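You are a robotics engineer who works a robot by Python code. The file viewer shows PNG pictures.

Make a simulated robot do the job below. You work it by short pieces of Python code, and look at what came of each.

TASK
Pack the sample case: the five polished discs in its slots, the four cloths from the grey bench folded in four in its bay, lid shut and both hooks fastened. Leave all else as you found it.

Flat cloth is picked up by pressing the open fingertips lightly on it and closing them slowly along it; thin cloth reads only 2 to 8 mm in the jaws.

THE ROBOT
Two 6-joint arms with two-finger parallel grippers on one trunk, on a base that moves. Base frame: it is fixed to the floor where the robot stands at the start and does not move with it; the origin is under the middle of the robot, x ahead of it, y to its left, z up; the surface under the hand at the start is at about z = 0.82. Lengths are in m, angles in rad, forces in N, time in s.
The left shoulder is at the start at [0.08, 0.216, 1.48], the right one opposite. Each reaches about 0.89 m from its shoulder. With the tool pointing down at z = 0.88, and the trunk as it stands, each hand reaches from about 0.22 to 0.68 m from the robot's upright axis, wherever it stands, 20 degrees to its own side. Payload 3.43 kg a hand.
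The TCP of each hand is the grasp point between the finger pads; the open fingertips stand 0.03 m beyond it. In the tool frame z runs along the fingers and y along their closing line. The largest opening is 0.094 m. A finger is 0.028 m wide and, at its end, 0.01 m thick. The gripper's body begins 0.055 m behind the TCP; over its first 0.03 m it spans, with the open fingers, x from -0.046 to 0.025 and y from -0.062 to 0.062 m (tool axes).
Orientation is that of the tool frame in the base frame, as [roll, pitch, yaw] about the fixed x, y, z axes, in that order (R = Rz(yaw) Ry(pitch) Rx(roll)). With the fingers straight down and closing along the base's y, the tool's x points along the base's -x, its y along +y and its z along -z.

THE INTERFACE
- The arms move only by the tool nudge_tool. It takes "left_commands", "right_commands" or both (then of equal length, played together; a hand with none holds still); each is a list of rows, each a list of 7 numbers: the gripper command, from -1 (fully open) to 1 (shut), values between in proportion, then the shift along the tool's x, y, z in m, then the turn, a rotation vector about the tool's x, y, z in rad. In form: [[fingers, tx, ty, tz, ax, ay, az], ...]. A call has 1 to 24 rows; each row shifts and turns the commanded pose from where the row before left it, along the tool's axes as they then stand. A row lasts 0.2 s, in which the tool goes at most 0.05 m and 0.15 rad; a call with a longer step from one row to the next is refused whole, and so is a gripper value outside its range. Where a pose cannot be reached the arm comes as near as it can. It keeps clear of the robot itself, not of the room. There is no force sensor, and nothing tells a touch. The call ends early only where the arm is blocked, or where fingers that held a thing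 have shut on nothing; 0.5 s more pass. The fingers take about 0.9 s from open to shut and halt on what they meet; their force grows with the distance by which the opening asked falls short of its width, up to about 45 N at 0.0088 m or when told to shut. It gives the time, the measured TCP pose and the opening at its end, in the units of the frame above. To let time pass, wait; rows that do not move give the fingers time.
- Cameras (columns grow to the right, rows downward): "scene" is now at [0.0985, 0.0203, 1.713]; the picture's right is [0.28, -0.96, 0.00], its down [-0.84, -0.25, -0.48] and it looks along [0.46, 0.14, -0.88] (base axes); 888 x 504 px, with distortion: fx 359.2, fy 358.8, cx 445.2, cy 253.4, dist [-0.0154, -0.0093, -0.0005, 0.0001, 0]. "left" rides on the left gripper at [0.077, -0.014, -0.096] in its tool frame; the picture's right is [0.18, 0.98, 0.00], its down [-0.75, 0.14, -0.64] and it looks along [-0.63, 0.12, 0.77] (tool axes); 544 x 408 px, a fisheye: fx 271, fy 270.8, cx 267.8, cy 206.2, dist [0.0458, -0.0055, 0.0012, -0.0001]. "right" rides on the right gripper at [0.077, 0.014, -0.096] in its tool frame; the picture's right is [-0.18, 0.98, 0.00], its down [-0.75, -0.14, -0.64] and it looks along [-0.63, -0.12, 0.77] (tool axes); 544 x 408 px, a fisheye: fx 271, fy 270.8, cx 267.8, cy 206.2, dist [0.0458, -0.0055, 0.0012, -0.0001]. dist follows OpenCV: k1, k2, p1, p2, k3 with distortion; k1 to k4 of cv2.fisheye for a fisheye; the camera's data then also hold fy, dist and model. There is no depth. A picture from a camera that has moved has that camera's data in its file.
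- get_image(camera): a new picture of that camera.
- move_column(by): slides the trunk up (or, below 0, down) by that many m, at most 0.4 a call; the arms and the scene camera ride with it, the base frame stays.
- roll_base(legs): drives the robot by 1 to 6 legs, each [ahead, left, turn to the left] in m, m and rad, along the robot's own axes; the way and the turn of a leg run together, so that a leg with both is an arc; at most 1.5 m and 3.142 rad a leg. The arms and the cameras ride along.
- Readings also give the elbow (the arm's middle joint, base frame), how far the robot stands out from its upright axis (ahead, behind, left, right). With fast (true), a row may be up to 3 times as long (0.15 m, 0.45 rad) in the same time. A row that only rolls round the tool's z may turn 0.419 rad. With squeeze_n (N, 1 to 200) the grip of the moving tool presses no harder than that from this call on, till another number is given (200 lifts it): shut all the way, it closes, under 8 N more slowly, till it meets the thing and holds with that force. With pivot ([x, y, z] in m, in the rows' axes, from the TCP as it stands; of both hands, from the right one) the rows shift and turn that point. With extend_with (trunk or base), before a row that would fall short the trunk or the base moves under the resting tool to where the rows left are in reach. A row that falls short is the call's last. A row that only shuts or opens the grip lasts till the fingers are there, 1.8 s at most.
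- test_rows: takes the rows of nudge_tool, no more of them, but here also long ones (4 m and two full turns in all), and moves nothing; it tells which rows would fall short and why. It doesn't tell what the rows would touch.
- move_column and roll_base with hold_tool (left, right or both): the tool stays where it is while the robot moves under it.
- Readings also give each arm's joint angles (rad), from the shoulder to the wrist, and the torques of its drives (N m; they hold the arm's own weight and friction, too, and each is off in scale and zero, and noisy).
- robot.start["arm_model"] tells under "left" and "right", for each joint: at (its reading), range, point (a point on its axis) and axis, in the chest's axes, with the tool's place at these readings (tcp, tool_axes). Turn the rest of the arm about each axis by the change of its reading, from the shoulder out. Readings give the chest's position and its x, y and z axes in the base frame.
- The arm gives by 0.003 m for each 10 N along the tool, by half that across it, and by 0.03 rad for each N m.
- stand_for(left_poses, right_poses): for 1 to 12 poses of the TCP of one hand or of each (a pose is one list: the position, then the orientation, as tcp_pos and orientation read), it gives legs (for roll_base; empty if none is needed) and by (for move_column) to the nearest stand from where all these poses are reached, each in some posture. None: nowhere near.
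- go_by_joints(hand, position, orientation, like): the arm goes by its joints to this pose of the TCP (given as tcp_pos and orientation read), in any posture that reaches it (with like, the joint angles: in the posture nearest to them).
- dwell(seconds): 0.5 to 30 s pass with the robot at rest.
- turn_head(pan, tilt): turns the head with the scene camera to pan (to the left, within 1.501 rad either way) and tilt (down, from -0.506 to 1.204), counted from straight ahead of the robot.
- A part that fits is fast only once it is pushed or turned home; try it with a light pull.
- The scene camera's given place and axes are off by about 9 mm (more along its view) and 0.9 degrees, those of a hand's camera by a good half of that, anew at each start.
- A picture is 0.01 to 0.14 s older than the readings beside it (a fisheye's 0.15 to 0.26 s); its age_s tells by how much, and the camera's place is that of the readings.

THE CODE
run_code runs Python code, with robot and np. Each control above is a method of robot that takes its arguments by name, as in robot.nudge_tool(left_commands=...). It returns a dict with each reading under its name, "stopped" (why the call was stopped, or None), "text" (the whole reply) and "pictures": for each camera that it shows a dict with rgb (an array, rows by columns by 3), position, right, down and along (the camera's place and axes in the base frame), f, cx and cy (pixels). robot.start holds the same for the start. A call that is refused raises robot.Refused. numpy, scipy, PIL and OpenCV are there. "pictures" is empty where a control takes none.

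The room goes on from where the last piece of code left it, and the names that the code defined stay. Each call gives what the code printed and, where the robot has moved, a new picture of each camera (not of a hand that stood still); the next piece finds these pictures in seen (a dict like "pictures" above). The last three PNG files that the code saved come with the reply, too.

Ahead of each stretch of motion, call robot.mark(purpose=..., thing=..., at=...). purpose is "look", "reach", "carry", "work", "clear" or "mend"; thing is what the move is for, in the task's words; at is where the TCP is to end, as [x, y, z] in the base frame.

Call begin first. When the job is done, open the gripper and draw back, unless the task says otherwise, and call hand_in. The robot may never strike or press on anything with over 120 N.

Request:
begin()

```text
The code runs in /workdir/runs/start0.
clock: 0.0
left_tcp_pos: [0.5723, 0.3075, 0.9713]
left_orientation: [-3.142, 0.0, 3.142]
left_width: 0.094
left_joint angles: [0.185, 0.419, 0.0, 1.307, 0.0, -1.724, -0.185]
left_joint torques: [0.23, 17.05, 0.2, 7.34, 0.01, 0.06, -0.05]
left_elbow: [0.258, 0.249, 1.164]
right_tcp_pos: [0.4808, -0.1362, 1.0283]
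right_orientation: [-3.142, 0.0, 3.14]
right_width: 0.094
right_joint angles: [-0.195, 0.19, 0.0, 1.82, 0.0, -2.011, 0.197]
right_joint torques: [-0.02, 12.06, 0.52, 5.14, 0.03, -0.22, 0.13]
right_elbow: [0.183, -0.195, 1.132]
trunk travel left (down, up): [-0.812, 0.028]
robot x, y, heading: [-0.0004, 0.0003, -0.003]
stands out: [0.62, 0.33, 0.37, 0.3]
chest position: [0.0004, 0.0001, 1.4803]
chest axes: [[1.0, 0.0, -0.0002], [0.0, 1.0, 0.0], [0.0002, 0.0, 1.0]]
head pan, tilt: [0.29, 1.073]
at 0 s; pictures: scene, right, left
```

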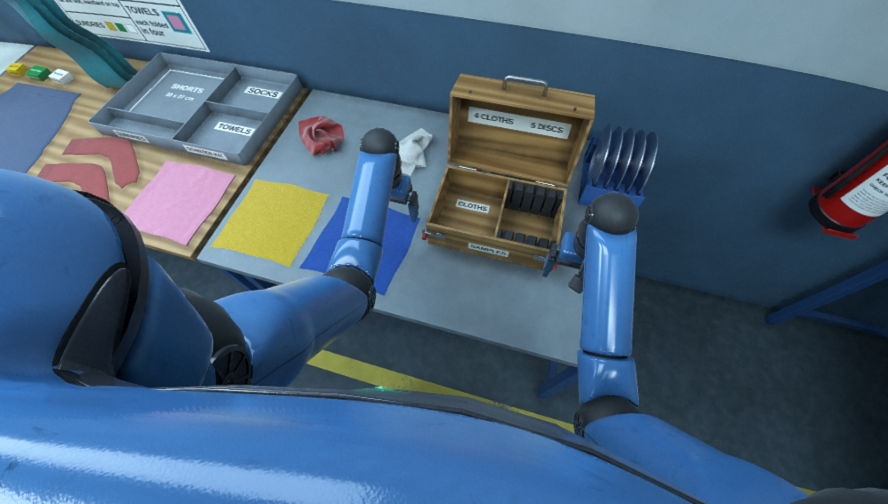

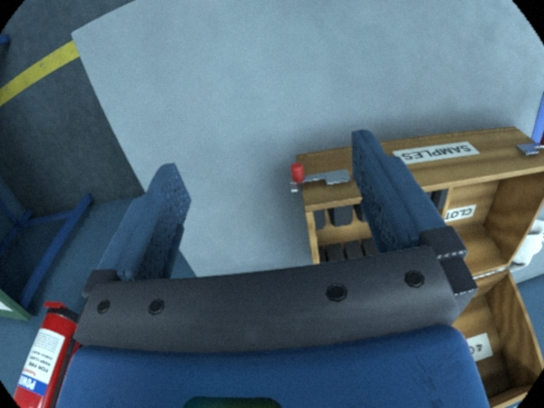

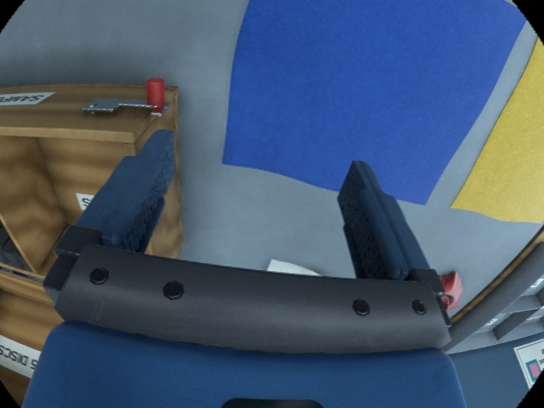

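```python
import cv2, json, os
from PIL import Image
print(os.getcwd())
s=robot.start
for k,v in s.items():
    if k not in('pictures','text'): print(k,':',v)
for k,p in s['pictures'].items():
    print(k,{a:(b if a!='rgb' else b.shape) for a,b in p.items()})
def crop(img,box,scale,name):
    x0,y0,x1,y1=box
    c=img[y0:y1,x0:x1]
    c=cv2.resize(c,None,fx=scale,fy=scale,interpolation=cv2.INTER_CUBIC)
    Image.fromarray(c).save(name)
sc=s['pictures']['scene']['rgb']
crop(sc,(400,50,700,300),4,'a.png')
crop(sc,(180,80,460,320),4,'b.png')
crop(sc,(0,0,320,260),4,'c.png')
```

```text
/workdir/runs/start0
stopped : None
clock : 0.0
left_tcp_pos : [0.5723, 0.3075, 0.9713]
left_orientation : [-3.142, 0.0, 3.142]
left_width : 0.094
left_joint angles : [0.185, 0.419, 0.0, 1.307, 0.0, -1.724, -0.185]
left_joint torques : [0.23, 17.05, 0.2, 7.34, 0.01, 0.06, -0.05]
left_elbow : [0.258, 0.249, 1.164]
right_tcp_pos : [0.4808, -0.1362, 1.0283]
right_orientation : [-3.142, 0.0, 3.14]
right_width : 0.094
right_joint angles : [-0.195, 0.19, 0.0, 1.82, 0.0, -2.011, 0.197]
right_joint torques : [-0.02, 12.06, 0.52, 5.14, 0.03, -0.22, 0.13]
right_elbow : [0.183, -0.195, 1.132]
trunk travel left (down, up) : [-0.812, 0.028]
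robot x, y, heading : [-0.0004, 0.0003, -0.003]
stands out : [0.62, 0.33, 0.37, 0.3]
chest position : [0.0004, 0.0001, 1.4803]
chest axes : [[1.0, 0.0, -0.0002], [0.0, 1.0, 0.0], [0.0002, 0.0, 1.0]]
head pan, tilt : [0.29, 1.073]
arm_model : {'left': {'at': [0.18431, 0.41818, 0.0, 1.30743, -0.00052, -1.72491, -0.18413], 'range': [[-1.8675, 1.8675], [-1.15192, 2.16421], [0.0, 0.0], [0.03491, 2.56563], [-2.86234, 2.86234], [-2.00713, 2.00713], [-3.00197, 3.00197]], 'point': [[0.0796, 0.2156, 0.1021], [0.0796, 0.2156, 0.0002], [0.1231, 0.2237, -0.0991], [0.2576, 0.2488, -0.3159], [0.362, 0.2682, -0.3368], [0.5717, 0.3073, -0.3035], [0.5717, 0.3074, -0.3735]], 'axis': [[-0.0002, 0.0, 1.0], [0.1833, -0.9831, 0.0], [0.0, 0.0, 0.0], [0.1833, -0.9831, 0.0], [-0.9713, -0.1811, -0.1544], [0.1834, -0.983, -0.0004], [-0.0007, -0.0006, 1.0]], 'slides': [False, False, False, False, False, False, False], 'tcp': [0.5718, 0.3075, -0.5085], 'tool_axes': [[-1.0, -0.0003, -0.0007], [-0.0003, 1.0, 0.0006], [0.0007, 0.0006, -1.0]]}, 'right': {'at': [-0.19583, 0.19094, 0.0, 1.82038, -0.00035, -2.01044, 0.19687], 'range': [[-1.8675, 1.8675], [-1.15192, 2.16421], [0.0, 0.0], [0.03491, 2.56563], [-2.86234, 2.86234], [-2.00713, 2.00713], [-3.00197, 3.00197]], 'point': [[0.0796, -0.2157, 0.1021], [0.0796, -0.2157, 0.0002], [0.0999, -0.2117, -0.1065], [0.1828, -0.1952, -0.3486], [0.2885, -0.1743, -0.3387], [0.48, -0.1362, -0.2466], [0.4801, -0.1362, -0.3166]], 'axis': [[0.0002, 0.0, -1.0], [0.1946, -0.9809, 0.0], [0.0, 0.0, 0.0], [0.1946, -0.9809, 0.0], [0.8871, 0.176, 0.4266], [0.1945, -0.9809, 0.0004], [0.0011, -0.0001, -1.0]], 'slides': [False, False, False, False, False, False, False], 'tcp': [0.4803, -0.1363, -0.4516], 'tool_axes': [[-1.0, 0.0011, -0.0011], [0.0011, 1.0, -0.0001], [0.0011, -0.0001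, -1.0]]}}
scene {'position': array([0.0985, 0.0203, 1.713 ]), 'right': array([ 0.285 , -0.9585,  0.    ]), 'down': array([-0.8425, -0.2505, -0.477 ]), 'along': array([ 0.4572,  0.136 , -0.8789]), 'f': 359.2, 'cx': 445.2, 'cy': 253.4, 'fy': 358.8, 'dist': array([-0.0154, -0.0093, -0.0005,  0.0001,  0.    ]), 'model': 'radial', 'age_s': 0.047, 'rgb': (504, 888, 3)}
right {'position': array([ 0.4037, -0.1208,  1.1239]), 'right': array([ 1.852e-01,  9.827e-01, -3.000e-04]), 'down': array([ 0.7527, -0.1416,  0.6428]), 'along': array([ 0.6317, -0.1193, -0.766 ]), 'f': 271.0, 'cx': 267.8, 'cy': 206.2, 'fy': 270.8, 'dist': array([ 0.0458, -0.0055,  0.0012, -0.0001]), 'model': 'fisheye', 'age_s': 0.159, 'rgb': (408, 544, 3)}
left {'position': array([0.4949, 0.2934, 1.0681]), 'right': array([-1.844e-01,  9.829e-01,  2.000e-04]), 'down': array([0.7531, 0.1412, 0.6425]), 'along': array([ 0.6316,  0.1186, -0.7662]), 'f': 271.0, 'cx': 267.8, 'cy': 206.2, 'fy': 270.8, 'dist': array([ 0.0458, -0.0055,  0.0012, -0.0001]), 'model': 'fisheye', 'age_s': 0.167, 'rgb': (408, 544, 3)}
at 0 s; pictures: a.png, b.png, c.png
```

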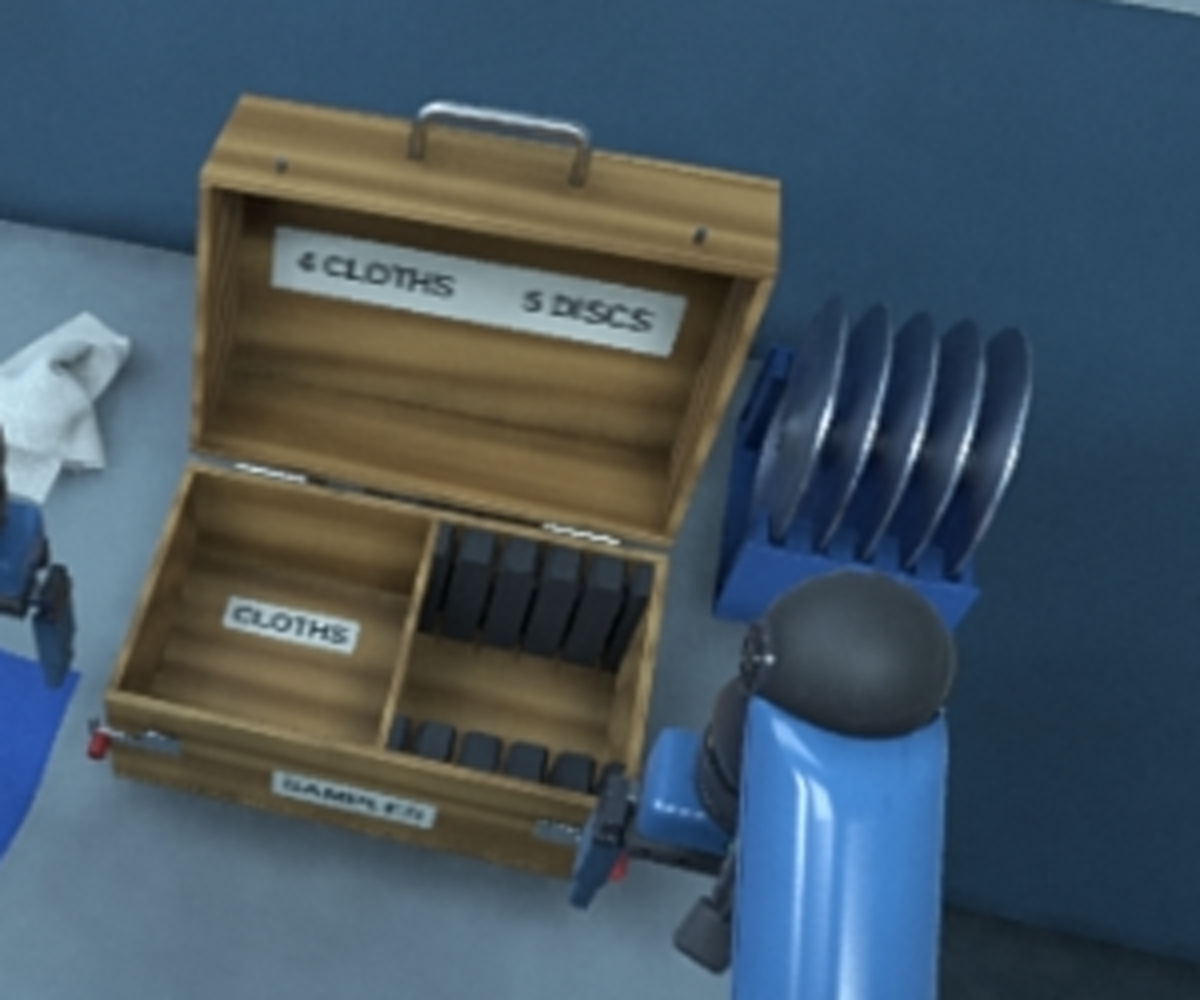

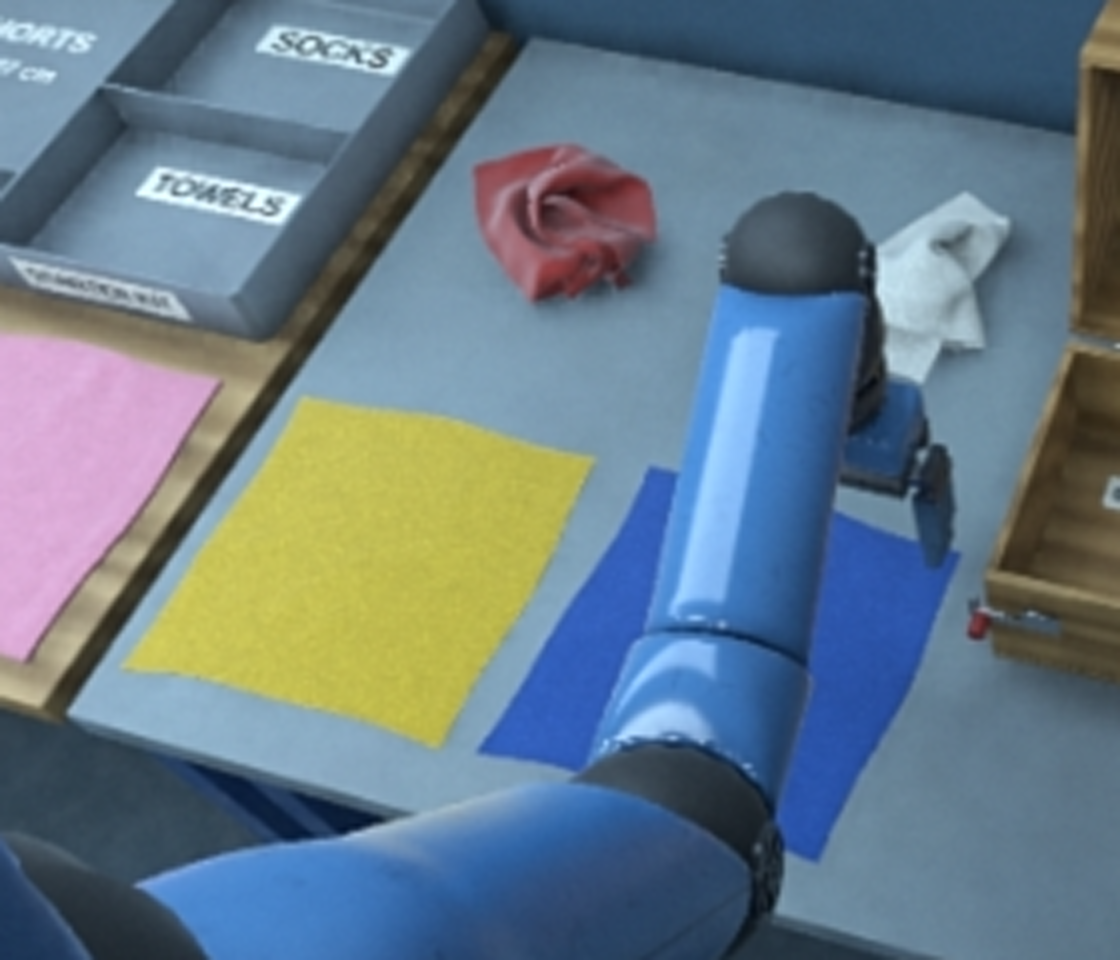

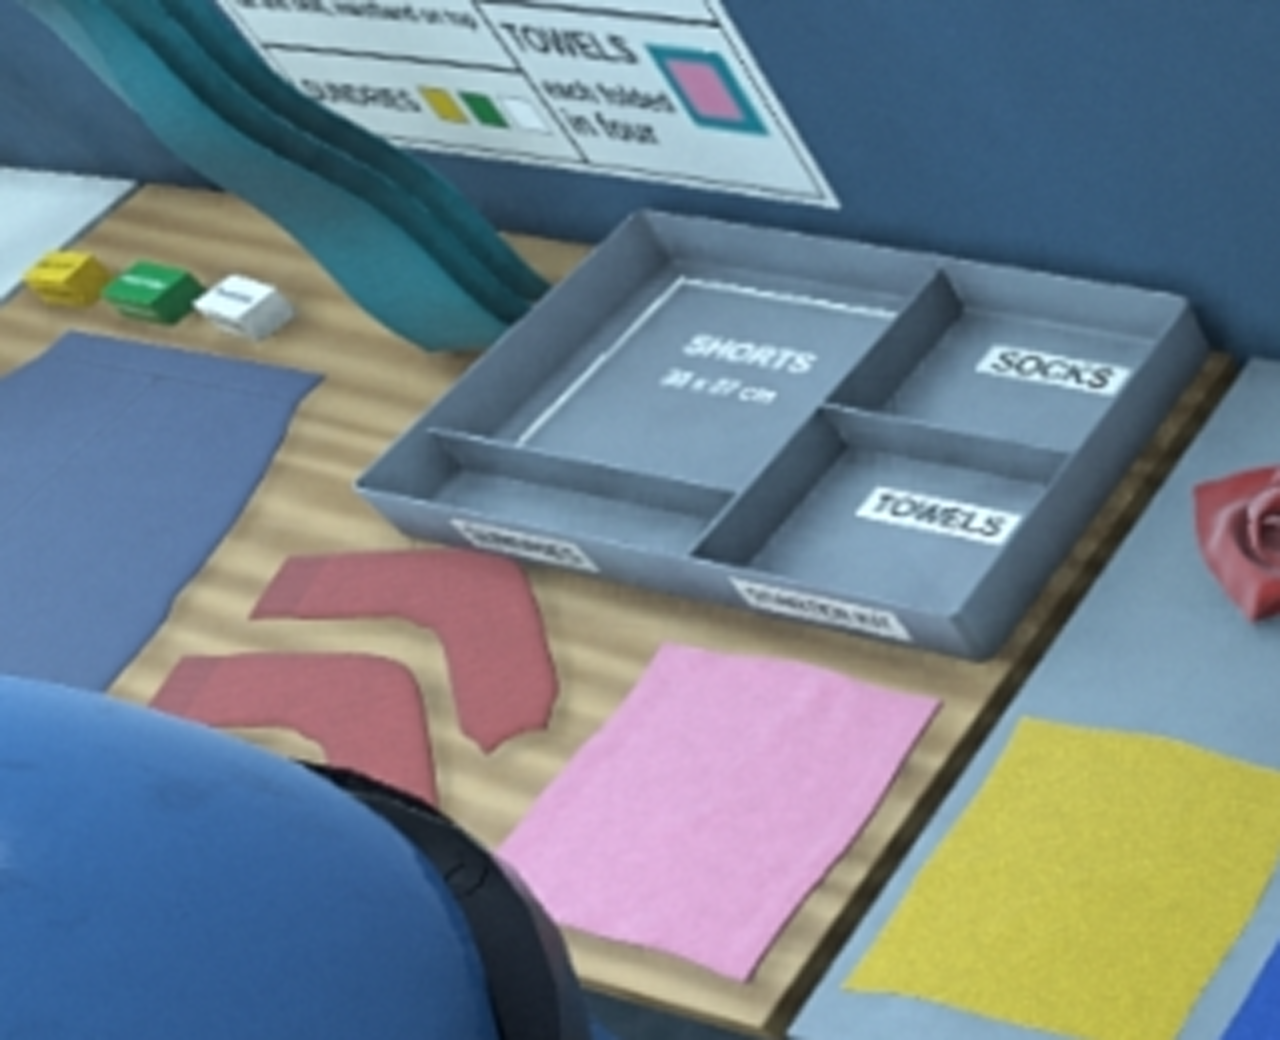

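```python
helpers = r'''
import numpy as np, cv2
from PIL import Image, ImageDraw
from scipy.spatial.transform import Rotation as Rot
def K_of(p): return np.array([[p['f'],0,p['cx']],[0,p.get('fy',p['f']),p['cy']],[0,0,1.]])
def R_of(p): return np.stack([p['right'],p['down'],p['along']],1).astype(float)
def ray(p,uv):
    uv=np.array(uv,float).reshape(-1,1,2)
    if p.get('model')=='fisheye':
        n=cv2.fisheye.undistortPoints(uv,K_of(p),np.array(p['dist'],float))
    else:
        n=cv2.undistortPoints(uv,K_of(p),np.array(p['dist'],float))
    n=n.reshape(-1,2)
    d=np.c_[n,np.ones(len(n))]@R_of(p).T
    return d/np.linalg.norm(d,axis=1,keepdims=True)
def onz(p,uv,z):
    d=ray(p,uv); o=np.array(p['position'],float)
    t=(z-o[2])/d[:,2]
    return o+d*t[:,None]
def onplane(p,uv,pt,n):
    d=ray(p,uv); o=np.array(p['position'],float); n=np.array(n,float)
    t=((np.array(pt)-o)@n)/(d@n)
    return o+d*t[:,None]
def proj(p,P):
    P=np.array(P,float).reshape(-1,3)
    c=(P-np.array(p['position']))@R_of(p)
    if p.get('model')=='fisheye':
        r=np.hypot(c[:,0],c[:,1]); th=np.arctan2(r,c[:,2]); k=p['dist']
        td=th*(1+k[0]*th**2+k[1]*th**4+k[2]*th**6+k[3]*th**8)
        s=td/np.maximum(r,1e-9)
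        return np.c_[p['f']*c[:,0]*s+p['cx'],p['fy']*c[:,1]*s+p['cy']]
    z=np.maximum(c[:,2],1e-3)
    x=c[:,0]/z;y=c[:,1]/z;k1,k2,p1,p2,k3=p['dist'];r2=x*x+y*y
    r2c=np.minimum(r2,3.0)
    rad=1+k1*r2c+k2*r2c**2+k3*r2c**3
    xd=x*rad+2*p1*x*y+p2*(r2+2*x*x); yd=y*rad+p1*(r2+2*y*y)+2*p2*x*y
    return np.c_[p['f']*xd+p['cx'],p['fy']*yd+p['cy']]
def tri(obs):
    A=np.zeros((3,3));b=np.zeros(3)
    for p,uv in obs:
        d=ray(p,uv)[0];M=np.eye(3)-np.outer(d,d);A+=M;b+=M@np.array(p['position'])
    X=np.linalg.solve(A,b)
    return X,[np.round(proj(p,X)[0]-np.array(uv),1) for p,uv in obs]
def crop(img,box,scale,name,grid=0):
    if isinstance(img,dict): img=img['rgb']
    x0,y0,x1,y1=box
    c=cv2.resize(img[y0:y1,x0:x1],None,fx=scale,fy=scale,interpolation=cv2.INTER_CUBIC)
    im=Image.fromarray(c)
    if grid:
        d=ImageDraw.Draw(im)
        for x in range((x0//grid+1)*grid,x1,grid):
            X=(x-x0+.5)*scale; d.line([(X,0),(X,8)],fill=(255,255,0)); d.text((X+2,8),str(x),fill=(255,255,0))
            for y in range((y0//grid+1)*grid,y1,grid):
                Y=(y-y0+.5)*scale; d.point([(X,Y),(X+1,Y),(X-1,Y),(X,Y+1),(X,Y-1)],fill=(255,255,0))
        for y in range((y0//grid+1)*grid,y1,grid):
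            Y=(y-y0+.5)*scale; d.line([(0,Y),(8,Y)],fill=(255,255,0)); d.text((10,Y-5),str(y),fill=(255,255,0))
    im.save(name)
def ortho(p,xr,yr,z,res=0.001,name=None,grid=0.05,pts=None,gain=1.0):
    # picture: up = +x, right = -y
    xs=np.arange(xr[1],xr[0],-res); ys=np.arange(yr[1],yr[0],-res)
    Y,X=np.meshgrid(ys,xs)
    uv=proj(p,np.c_[X.ravel(),Y.ravel(),np.full(X.size,z)]).astype(np.float32)
    img=cv2.remap(p['rgb'],uv[:,0].reshape(X.shape),uv[:,1].reshape(X.shape),cv2.INTER_CUBIC)
    if name:
        im=Image.fromarray(np.clip(img*gain,0,255).astype(np.uint8)); d=ImageDraw.Draw(im)
        if grid:
            gx=np.arange(np.ceil(xr[0]/grid)*grid,xr[1],grid); gy=np.arange(np.ceil(yr[0]/grid)*grid,yr[1],grid)
            for x in gx:
                v=(xr[1]-x)/res; d.text((2,v-5),'%.2f'%x,fill=(255,255,0))
                for y in gy:
                    u=(yr[1]-y)/res; d.line([(u-3,v),(u+3,v)],fill=(255,255,0)); d.line([(u,v-3),(u,v+3)],fill=(255,255,0))
            for y in gy:
                u=(yr[1]-y)/res; d.text((u-12,2),'%.2f'%y,fill=(255,255,0))
        if pts is not None:
            for q in pts:
                u=(yr[1]-q[1])/res; v=(xr[1]-q[0])/res; d.ellipse([u-3,v-3,u+3,v+3],outline=(255,0,255))
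        im.save(name)
    return img
'''
open('helpers.py','w').write(helpers); exec(helpers)
P0=robot.start['pictures']
ortho(P0['scene'],(0.15,1.05),(-0.45,0.95),0.82,0.001,'a.png')
crop(P0['left'],(0,0,544,408),2.5,'b.png',grid=20)
crop(P0['right'],(0,0,544,408),2.5,'c.png',grid=20)
```

```text
at 0 s; pictures: a.png, b.png, c.png
```

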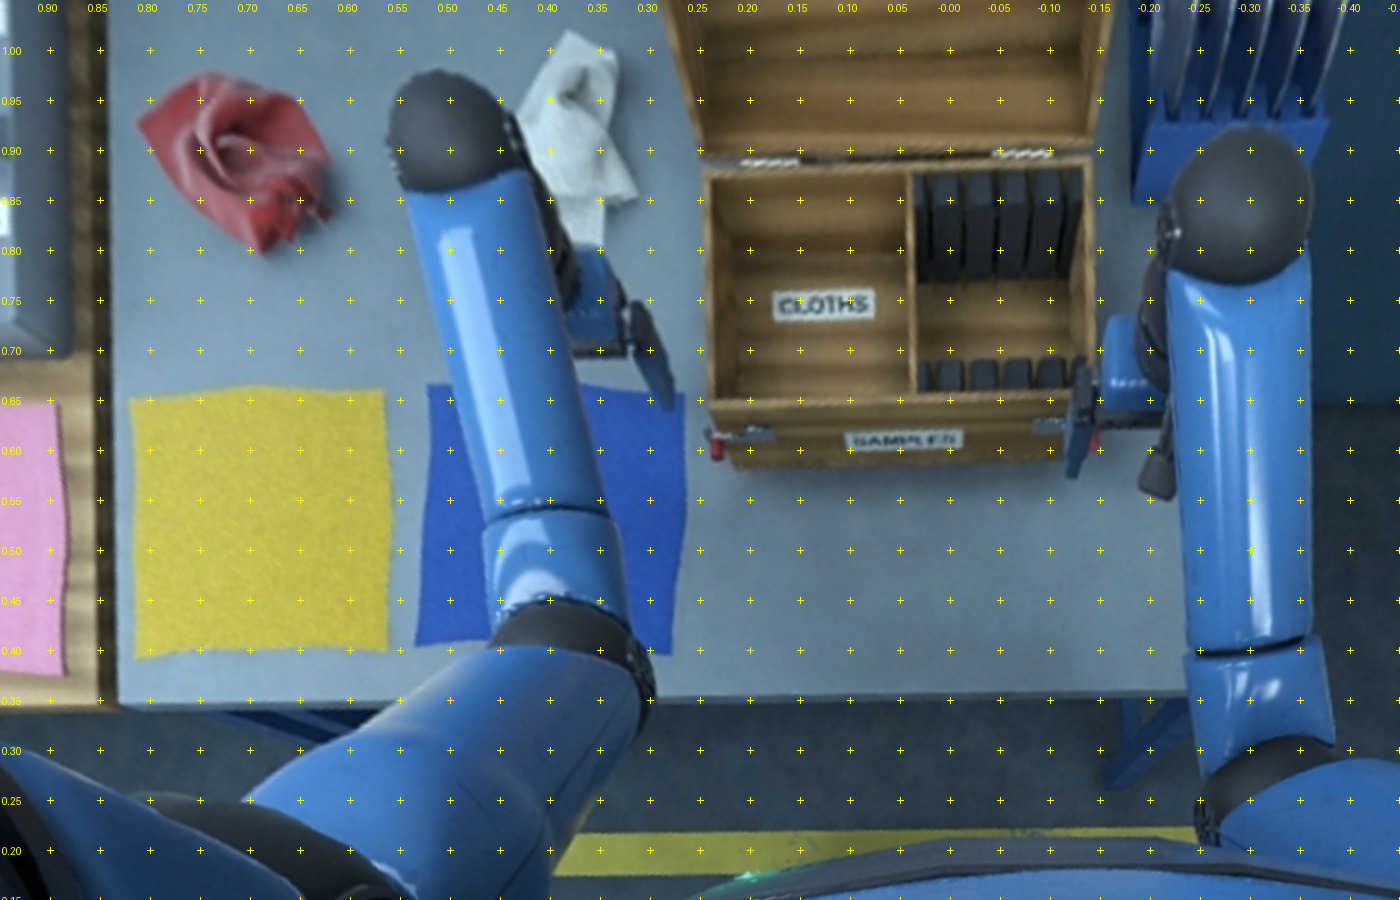

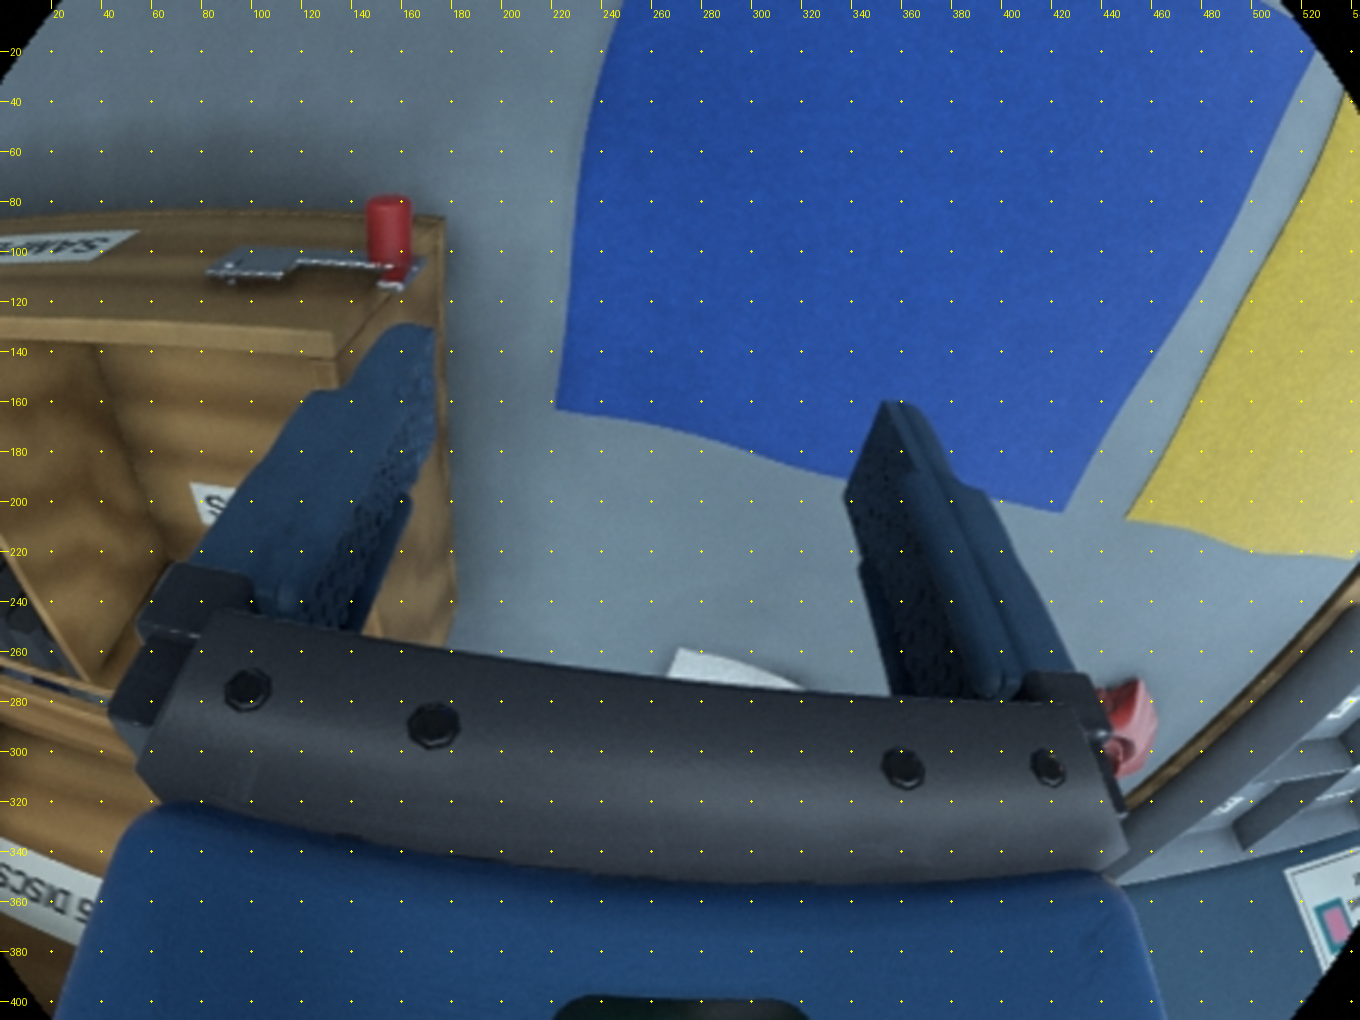

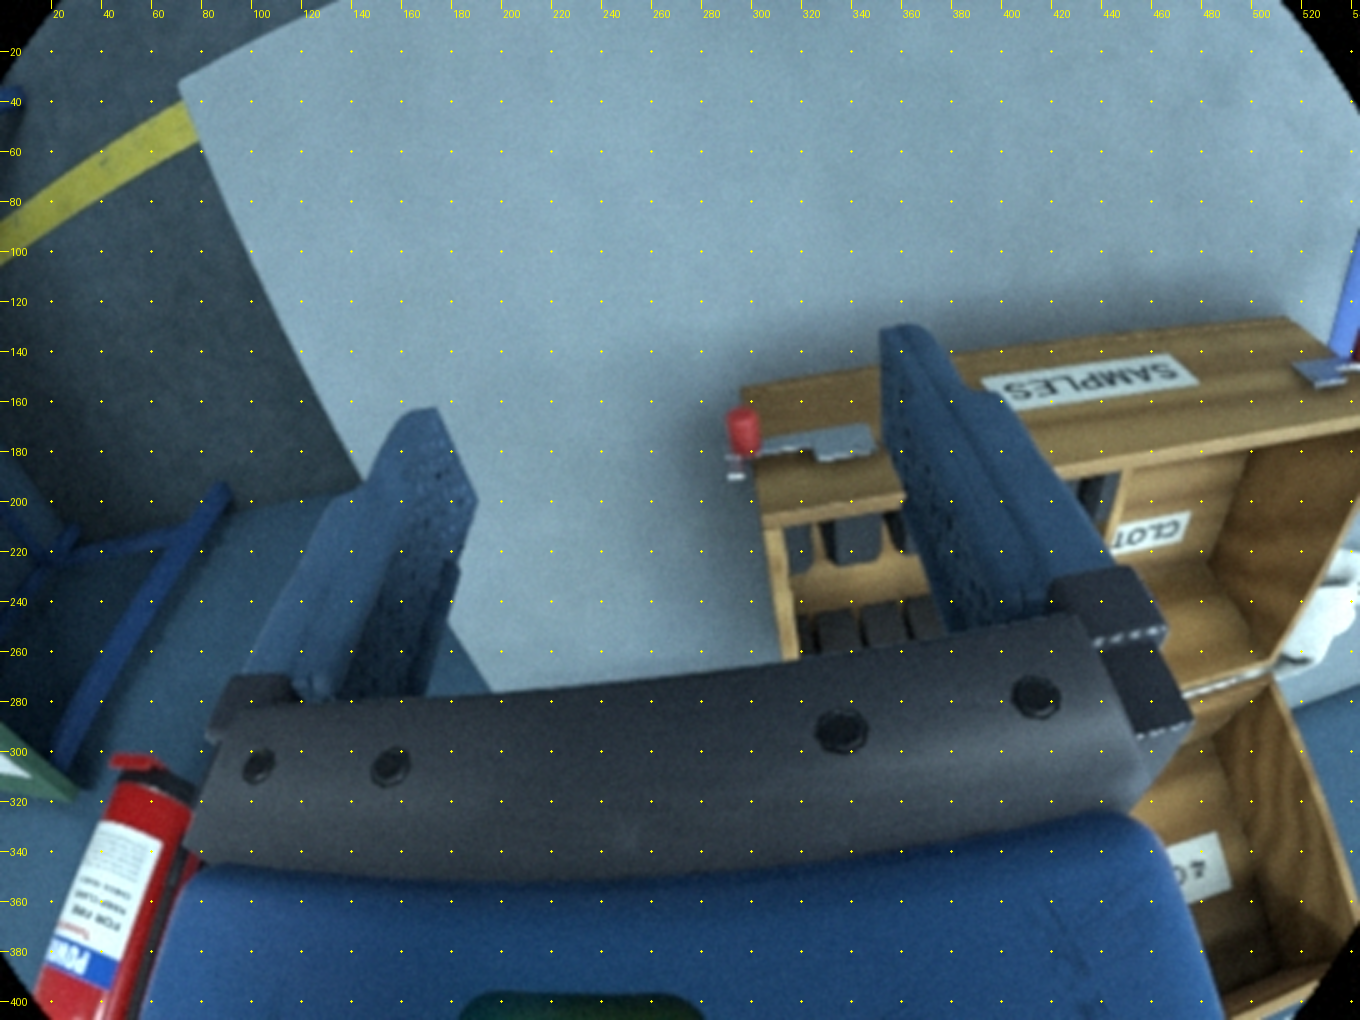

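```python
def avg(cam,n=6):
    ps=[]
    for i in range(n):
        r=robot.get_image(camera=cam); ps.append(r['pictures'][cam])
    p=dict(ps[-1]); p['rgb']=np.mean([q['rgb'].astype(float) for q in ps],0).round().astype(np.uint8)
    return p
S0=avg('scene');L0=avg('left');R0=avg('right')
print(np.abs(S0['rgb'].astype(float)-P0['scene']['rgb']).mean())
crop(S0,(410,140,590,290),7,'a.png',grid=10)
crop(S0,(560,110,680,230),9,'b.png',grid=10)
crop(S0,(440,60,610,200),7,'c.png',grid=10)
```

```text
0.7236894632727966
at 0 s; pictures: a.png, b.png, c.png
```

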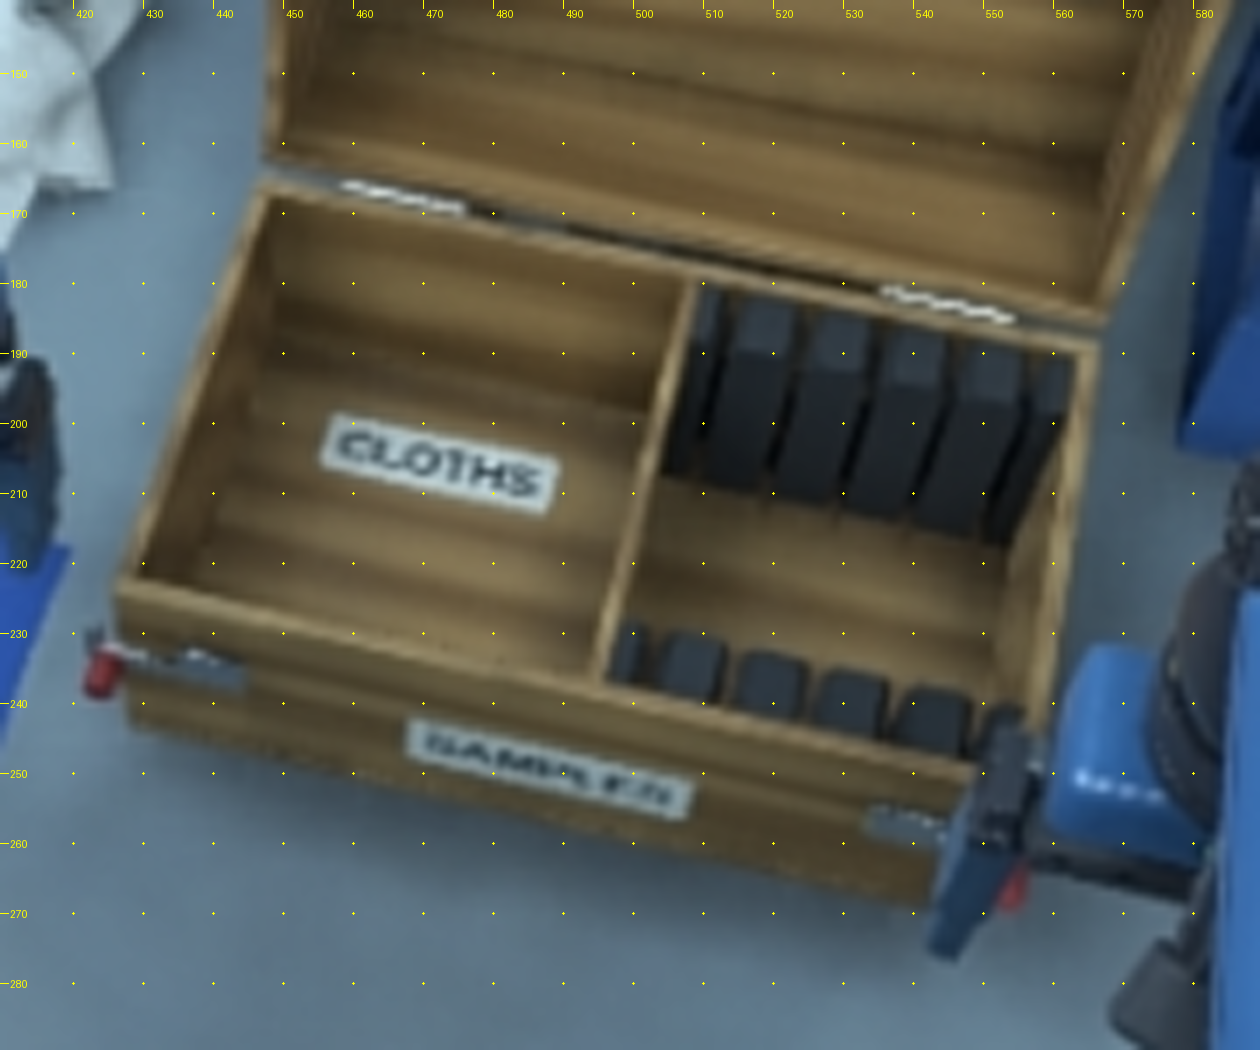

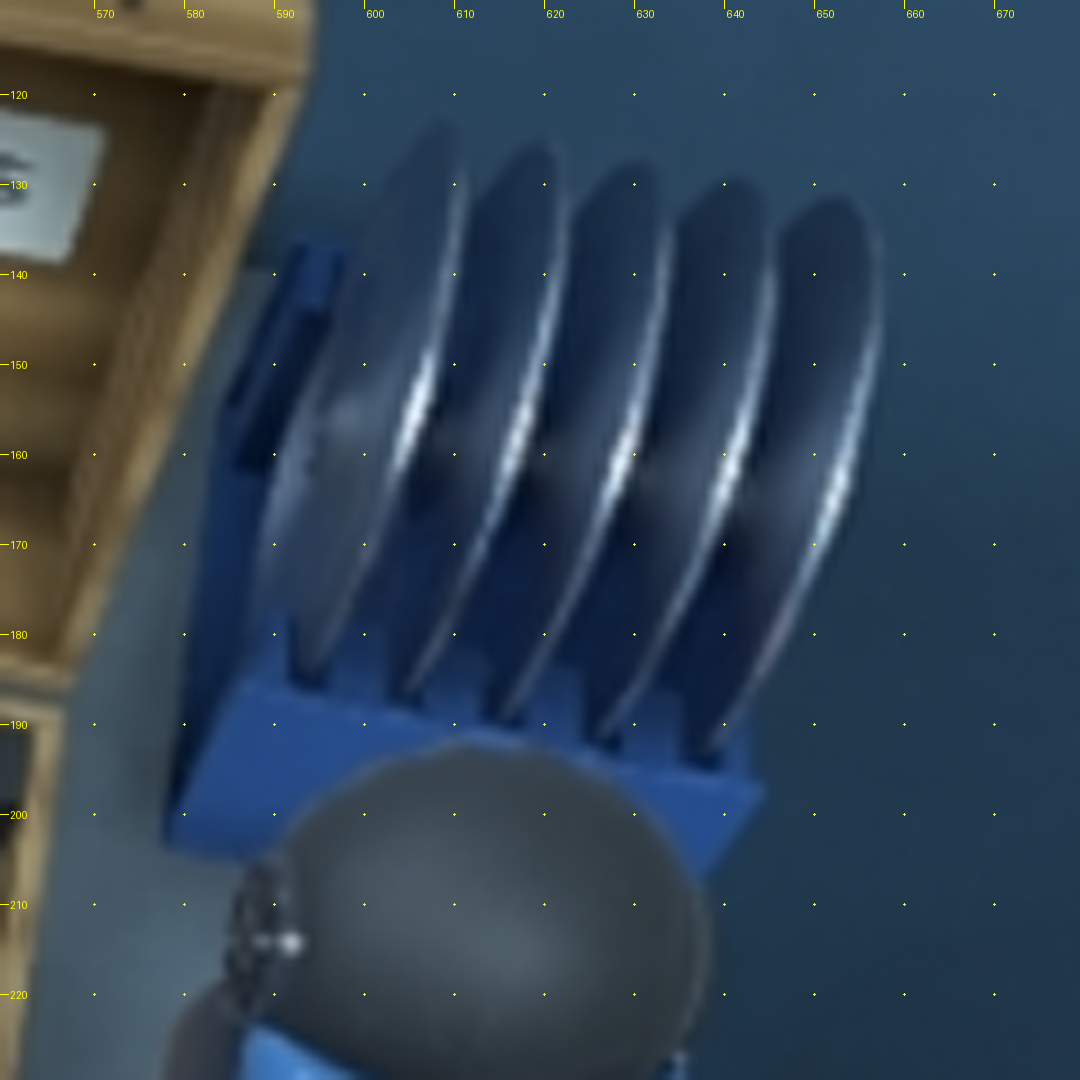

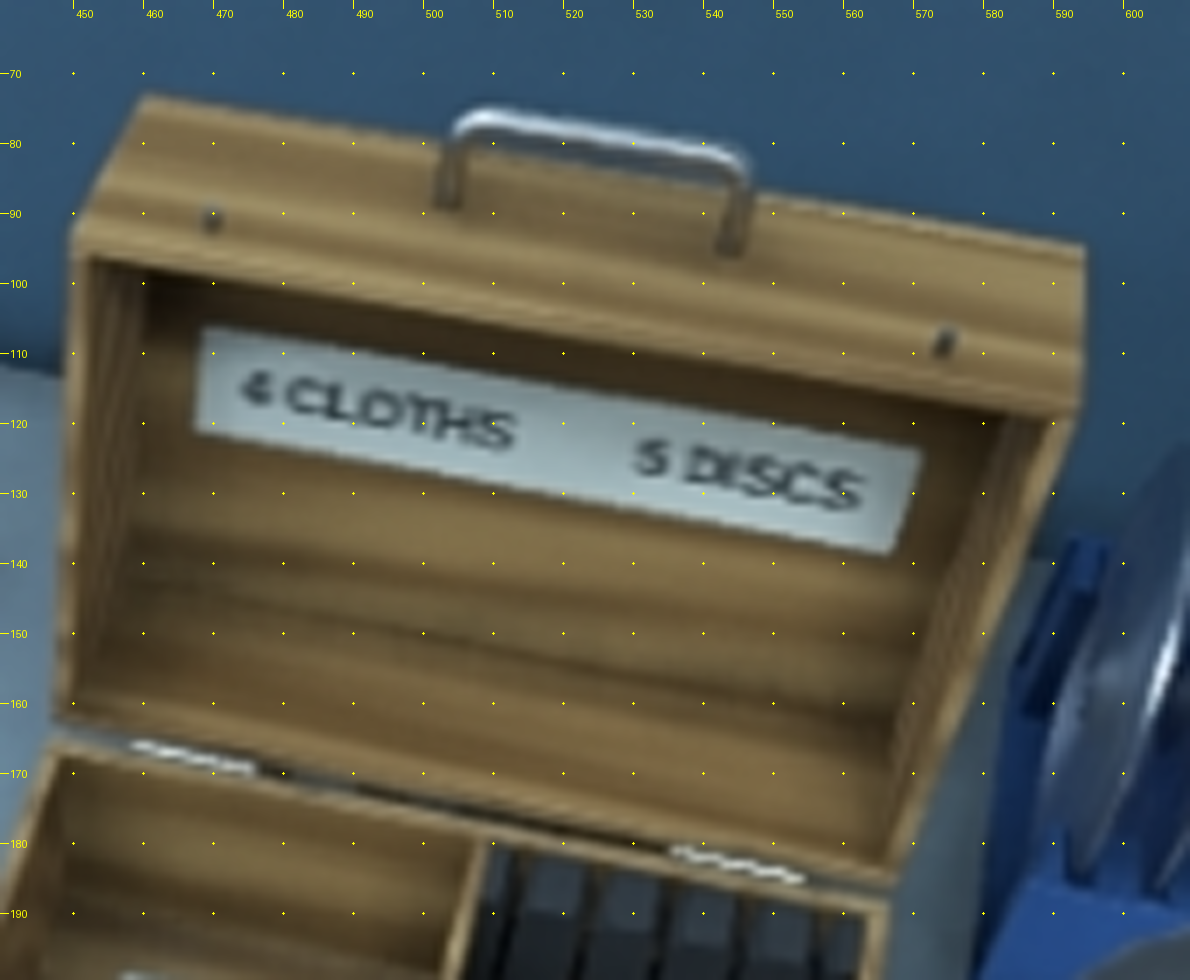

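```python
crop(L0,(0,60,240,240),6,'a.png',grid=10)
crop(R0,(270,110,544,300),5,'b.png',grid=10)
crop(S0,(190,160,440,310),6,'c.png',grid=10)
```

```text
at 0 s; pictures: a.png, b.png, c.png
```

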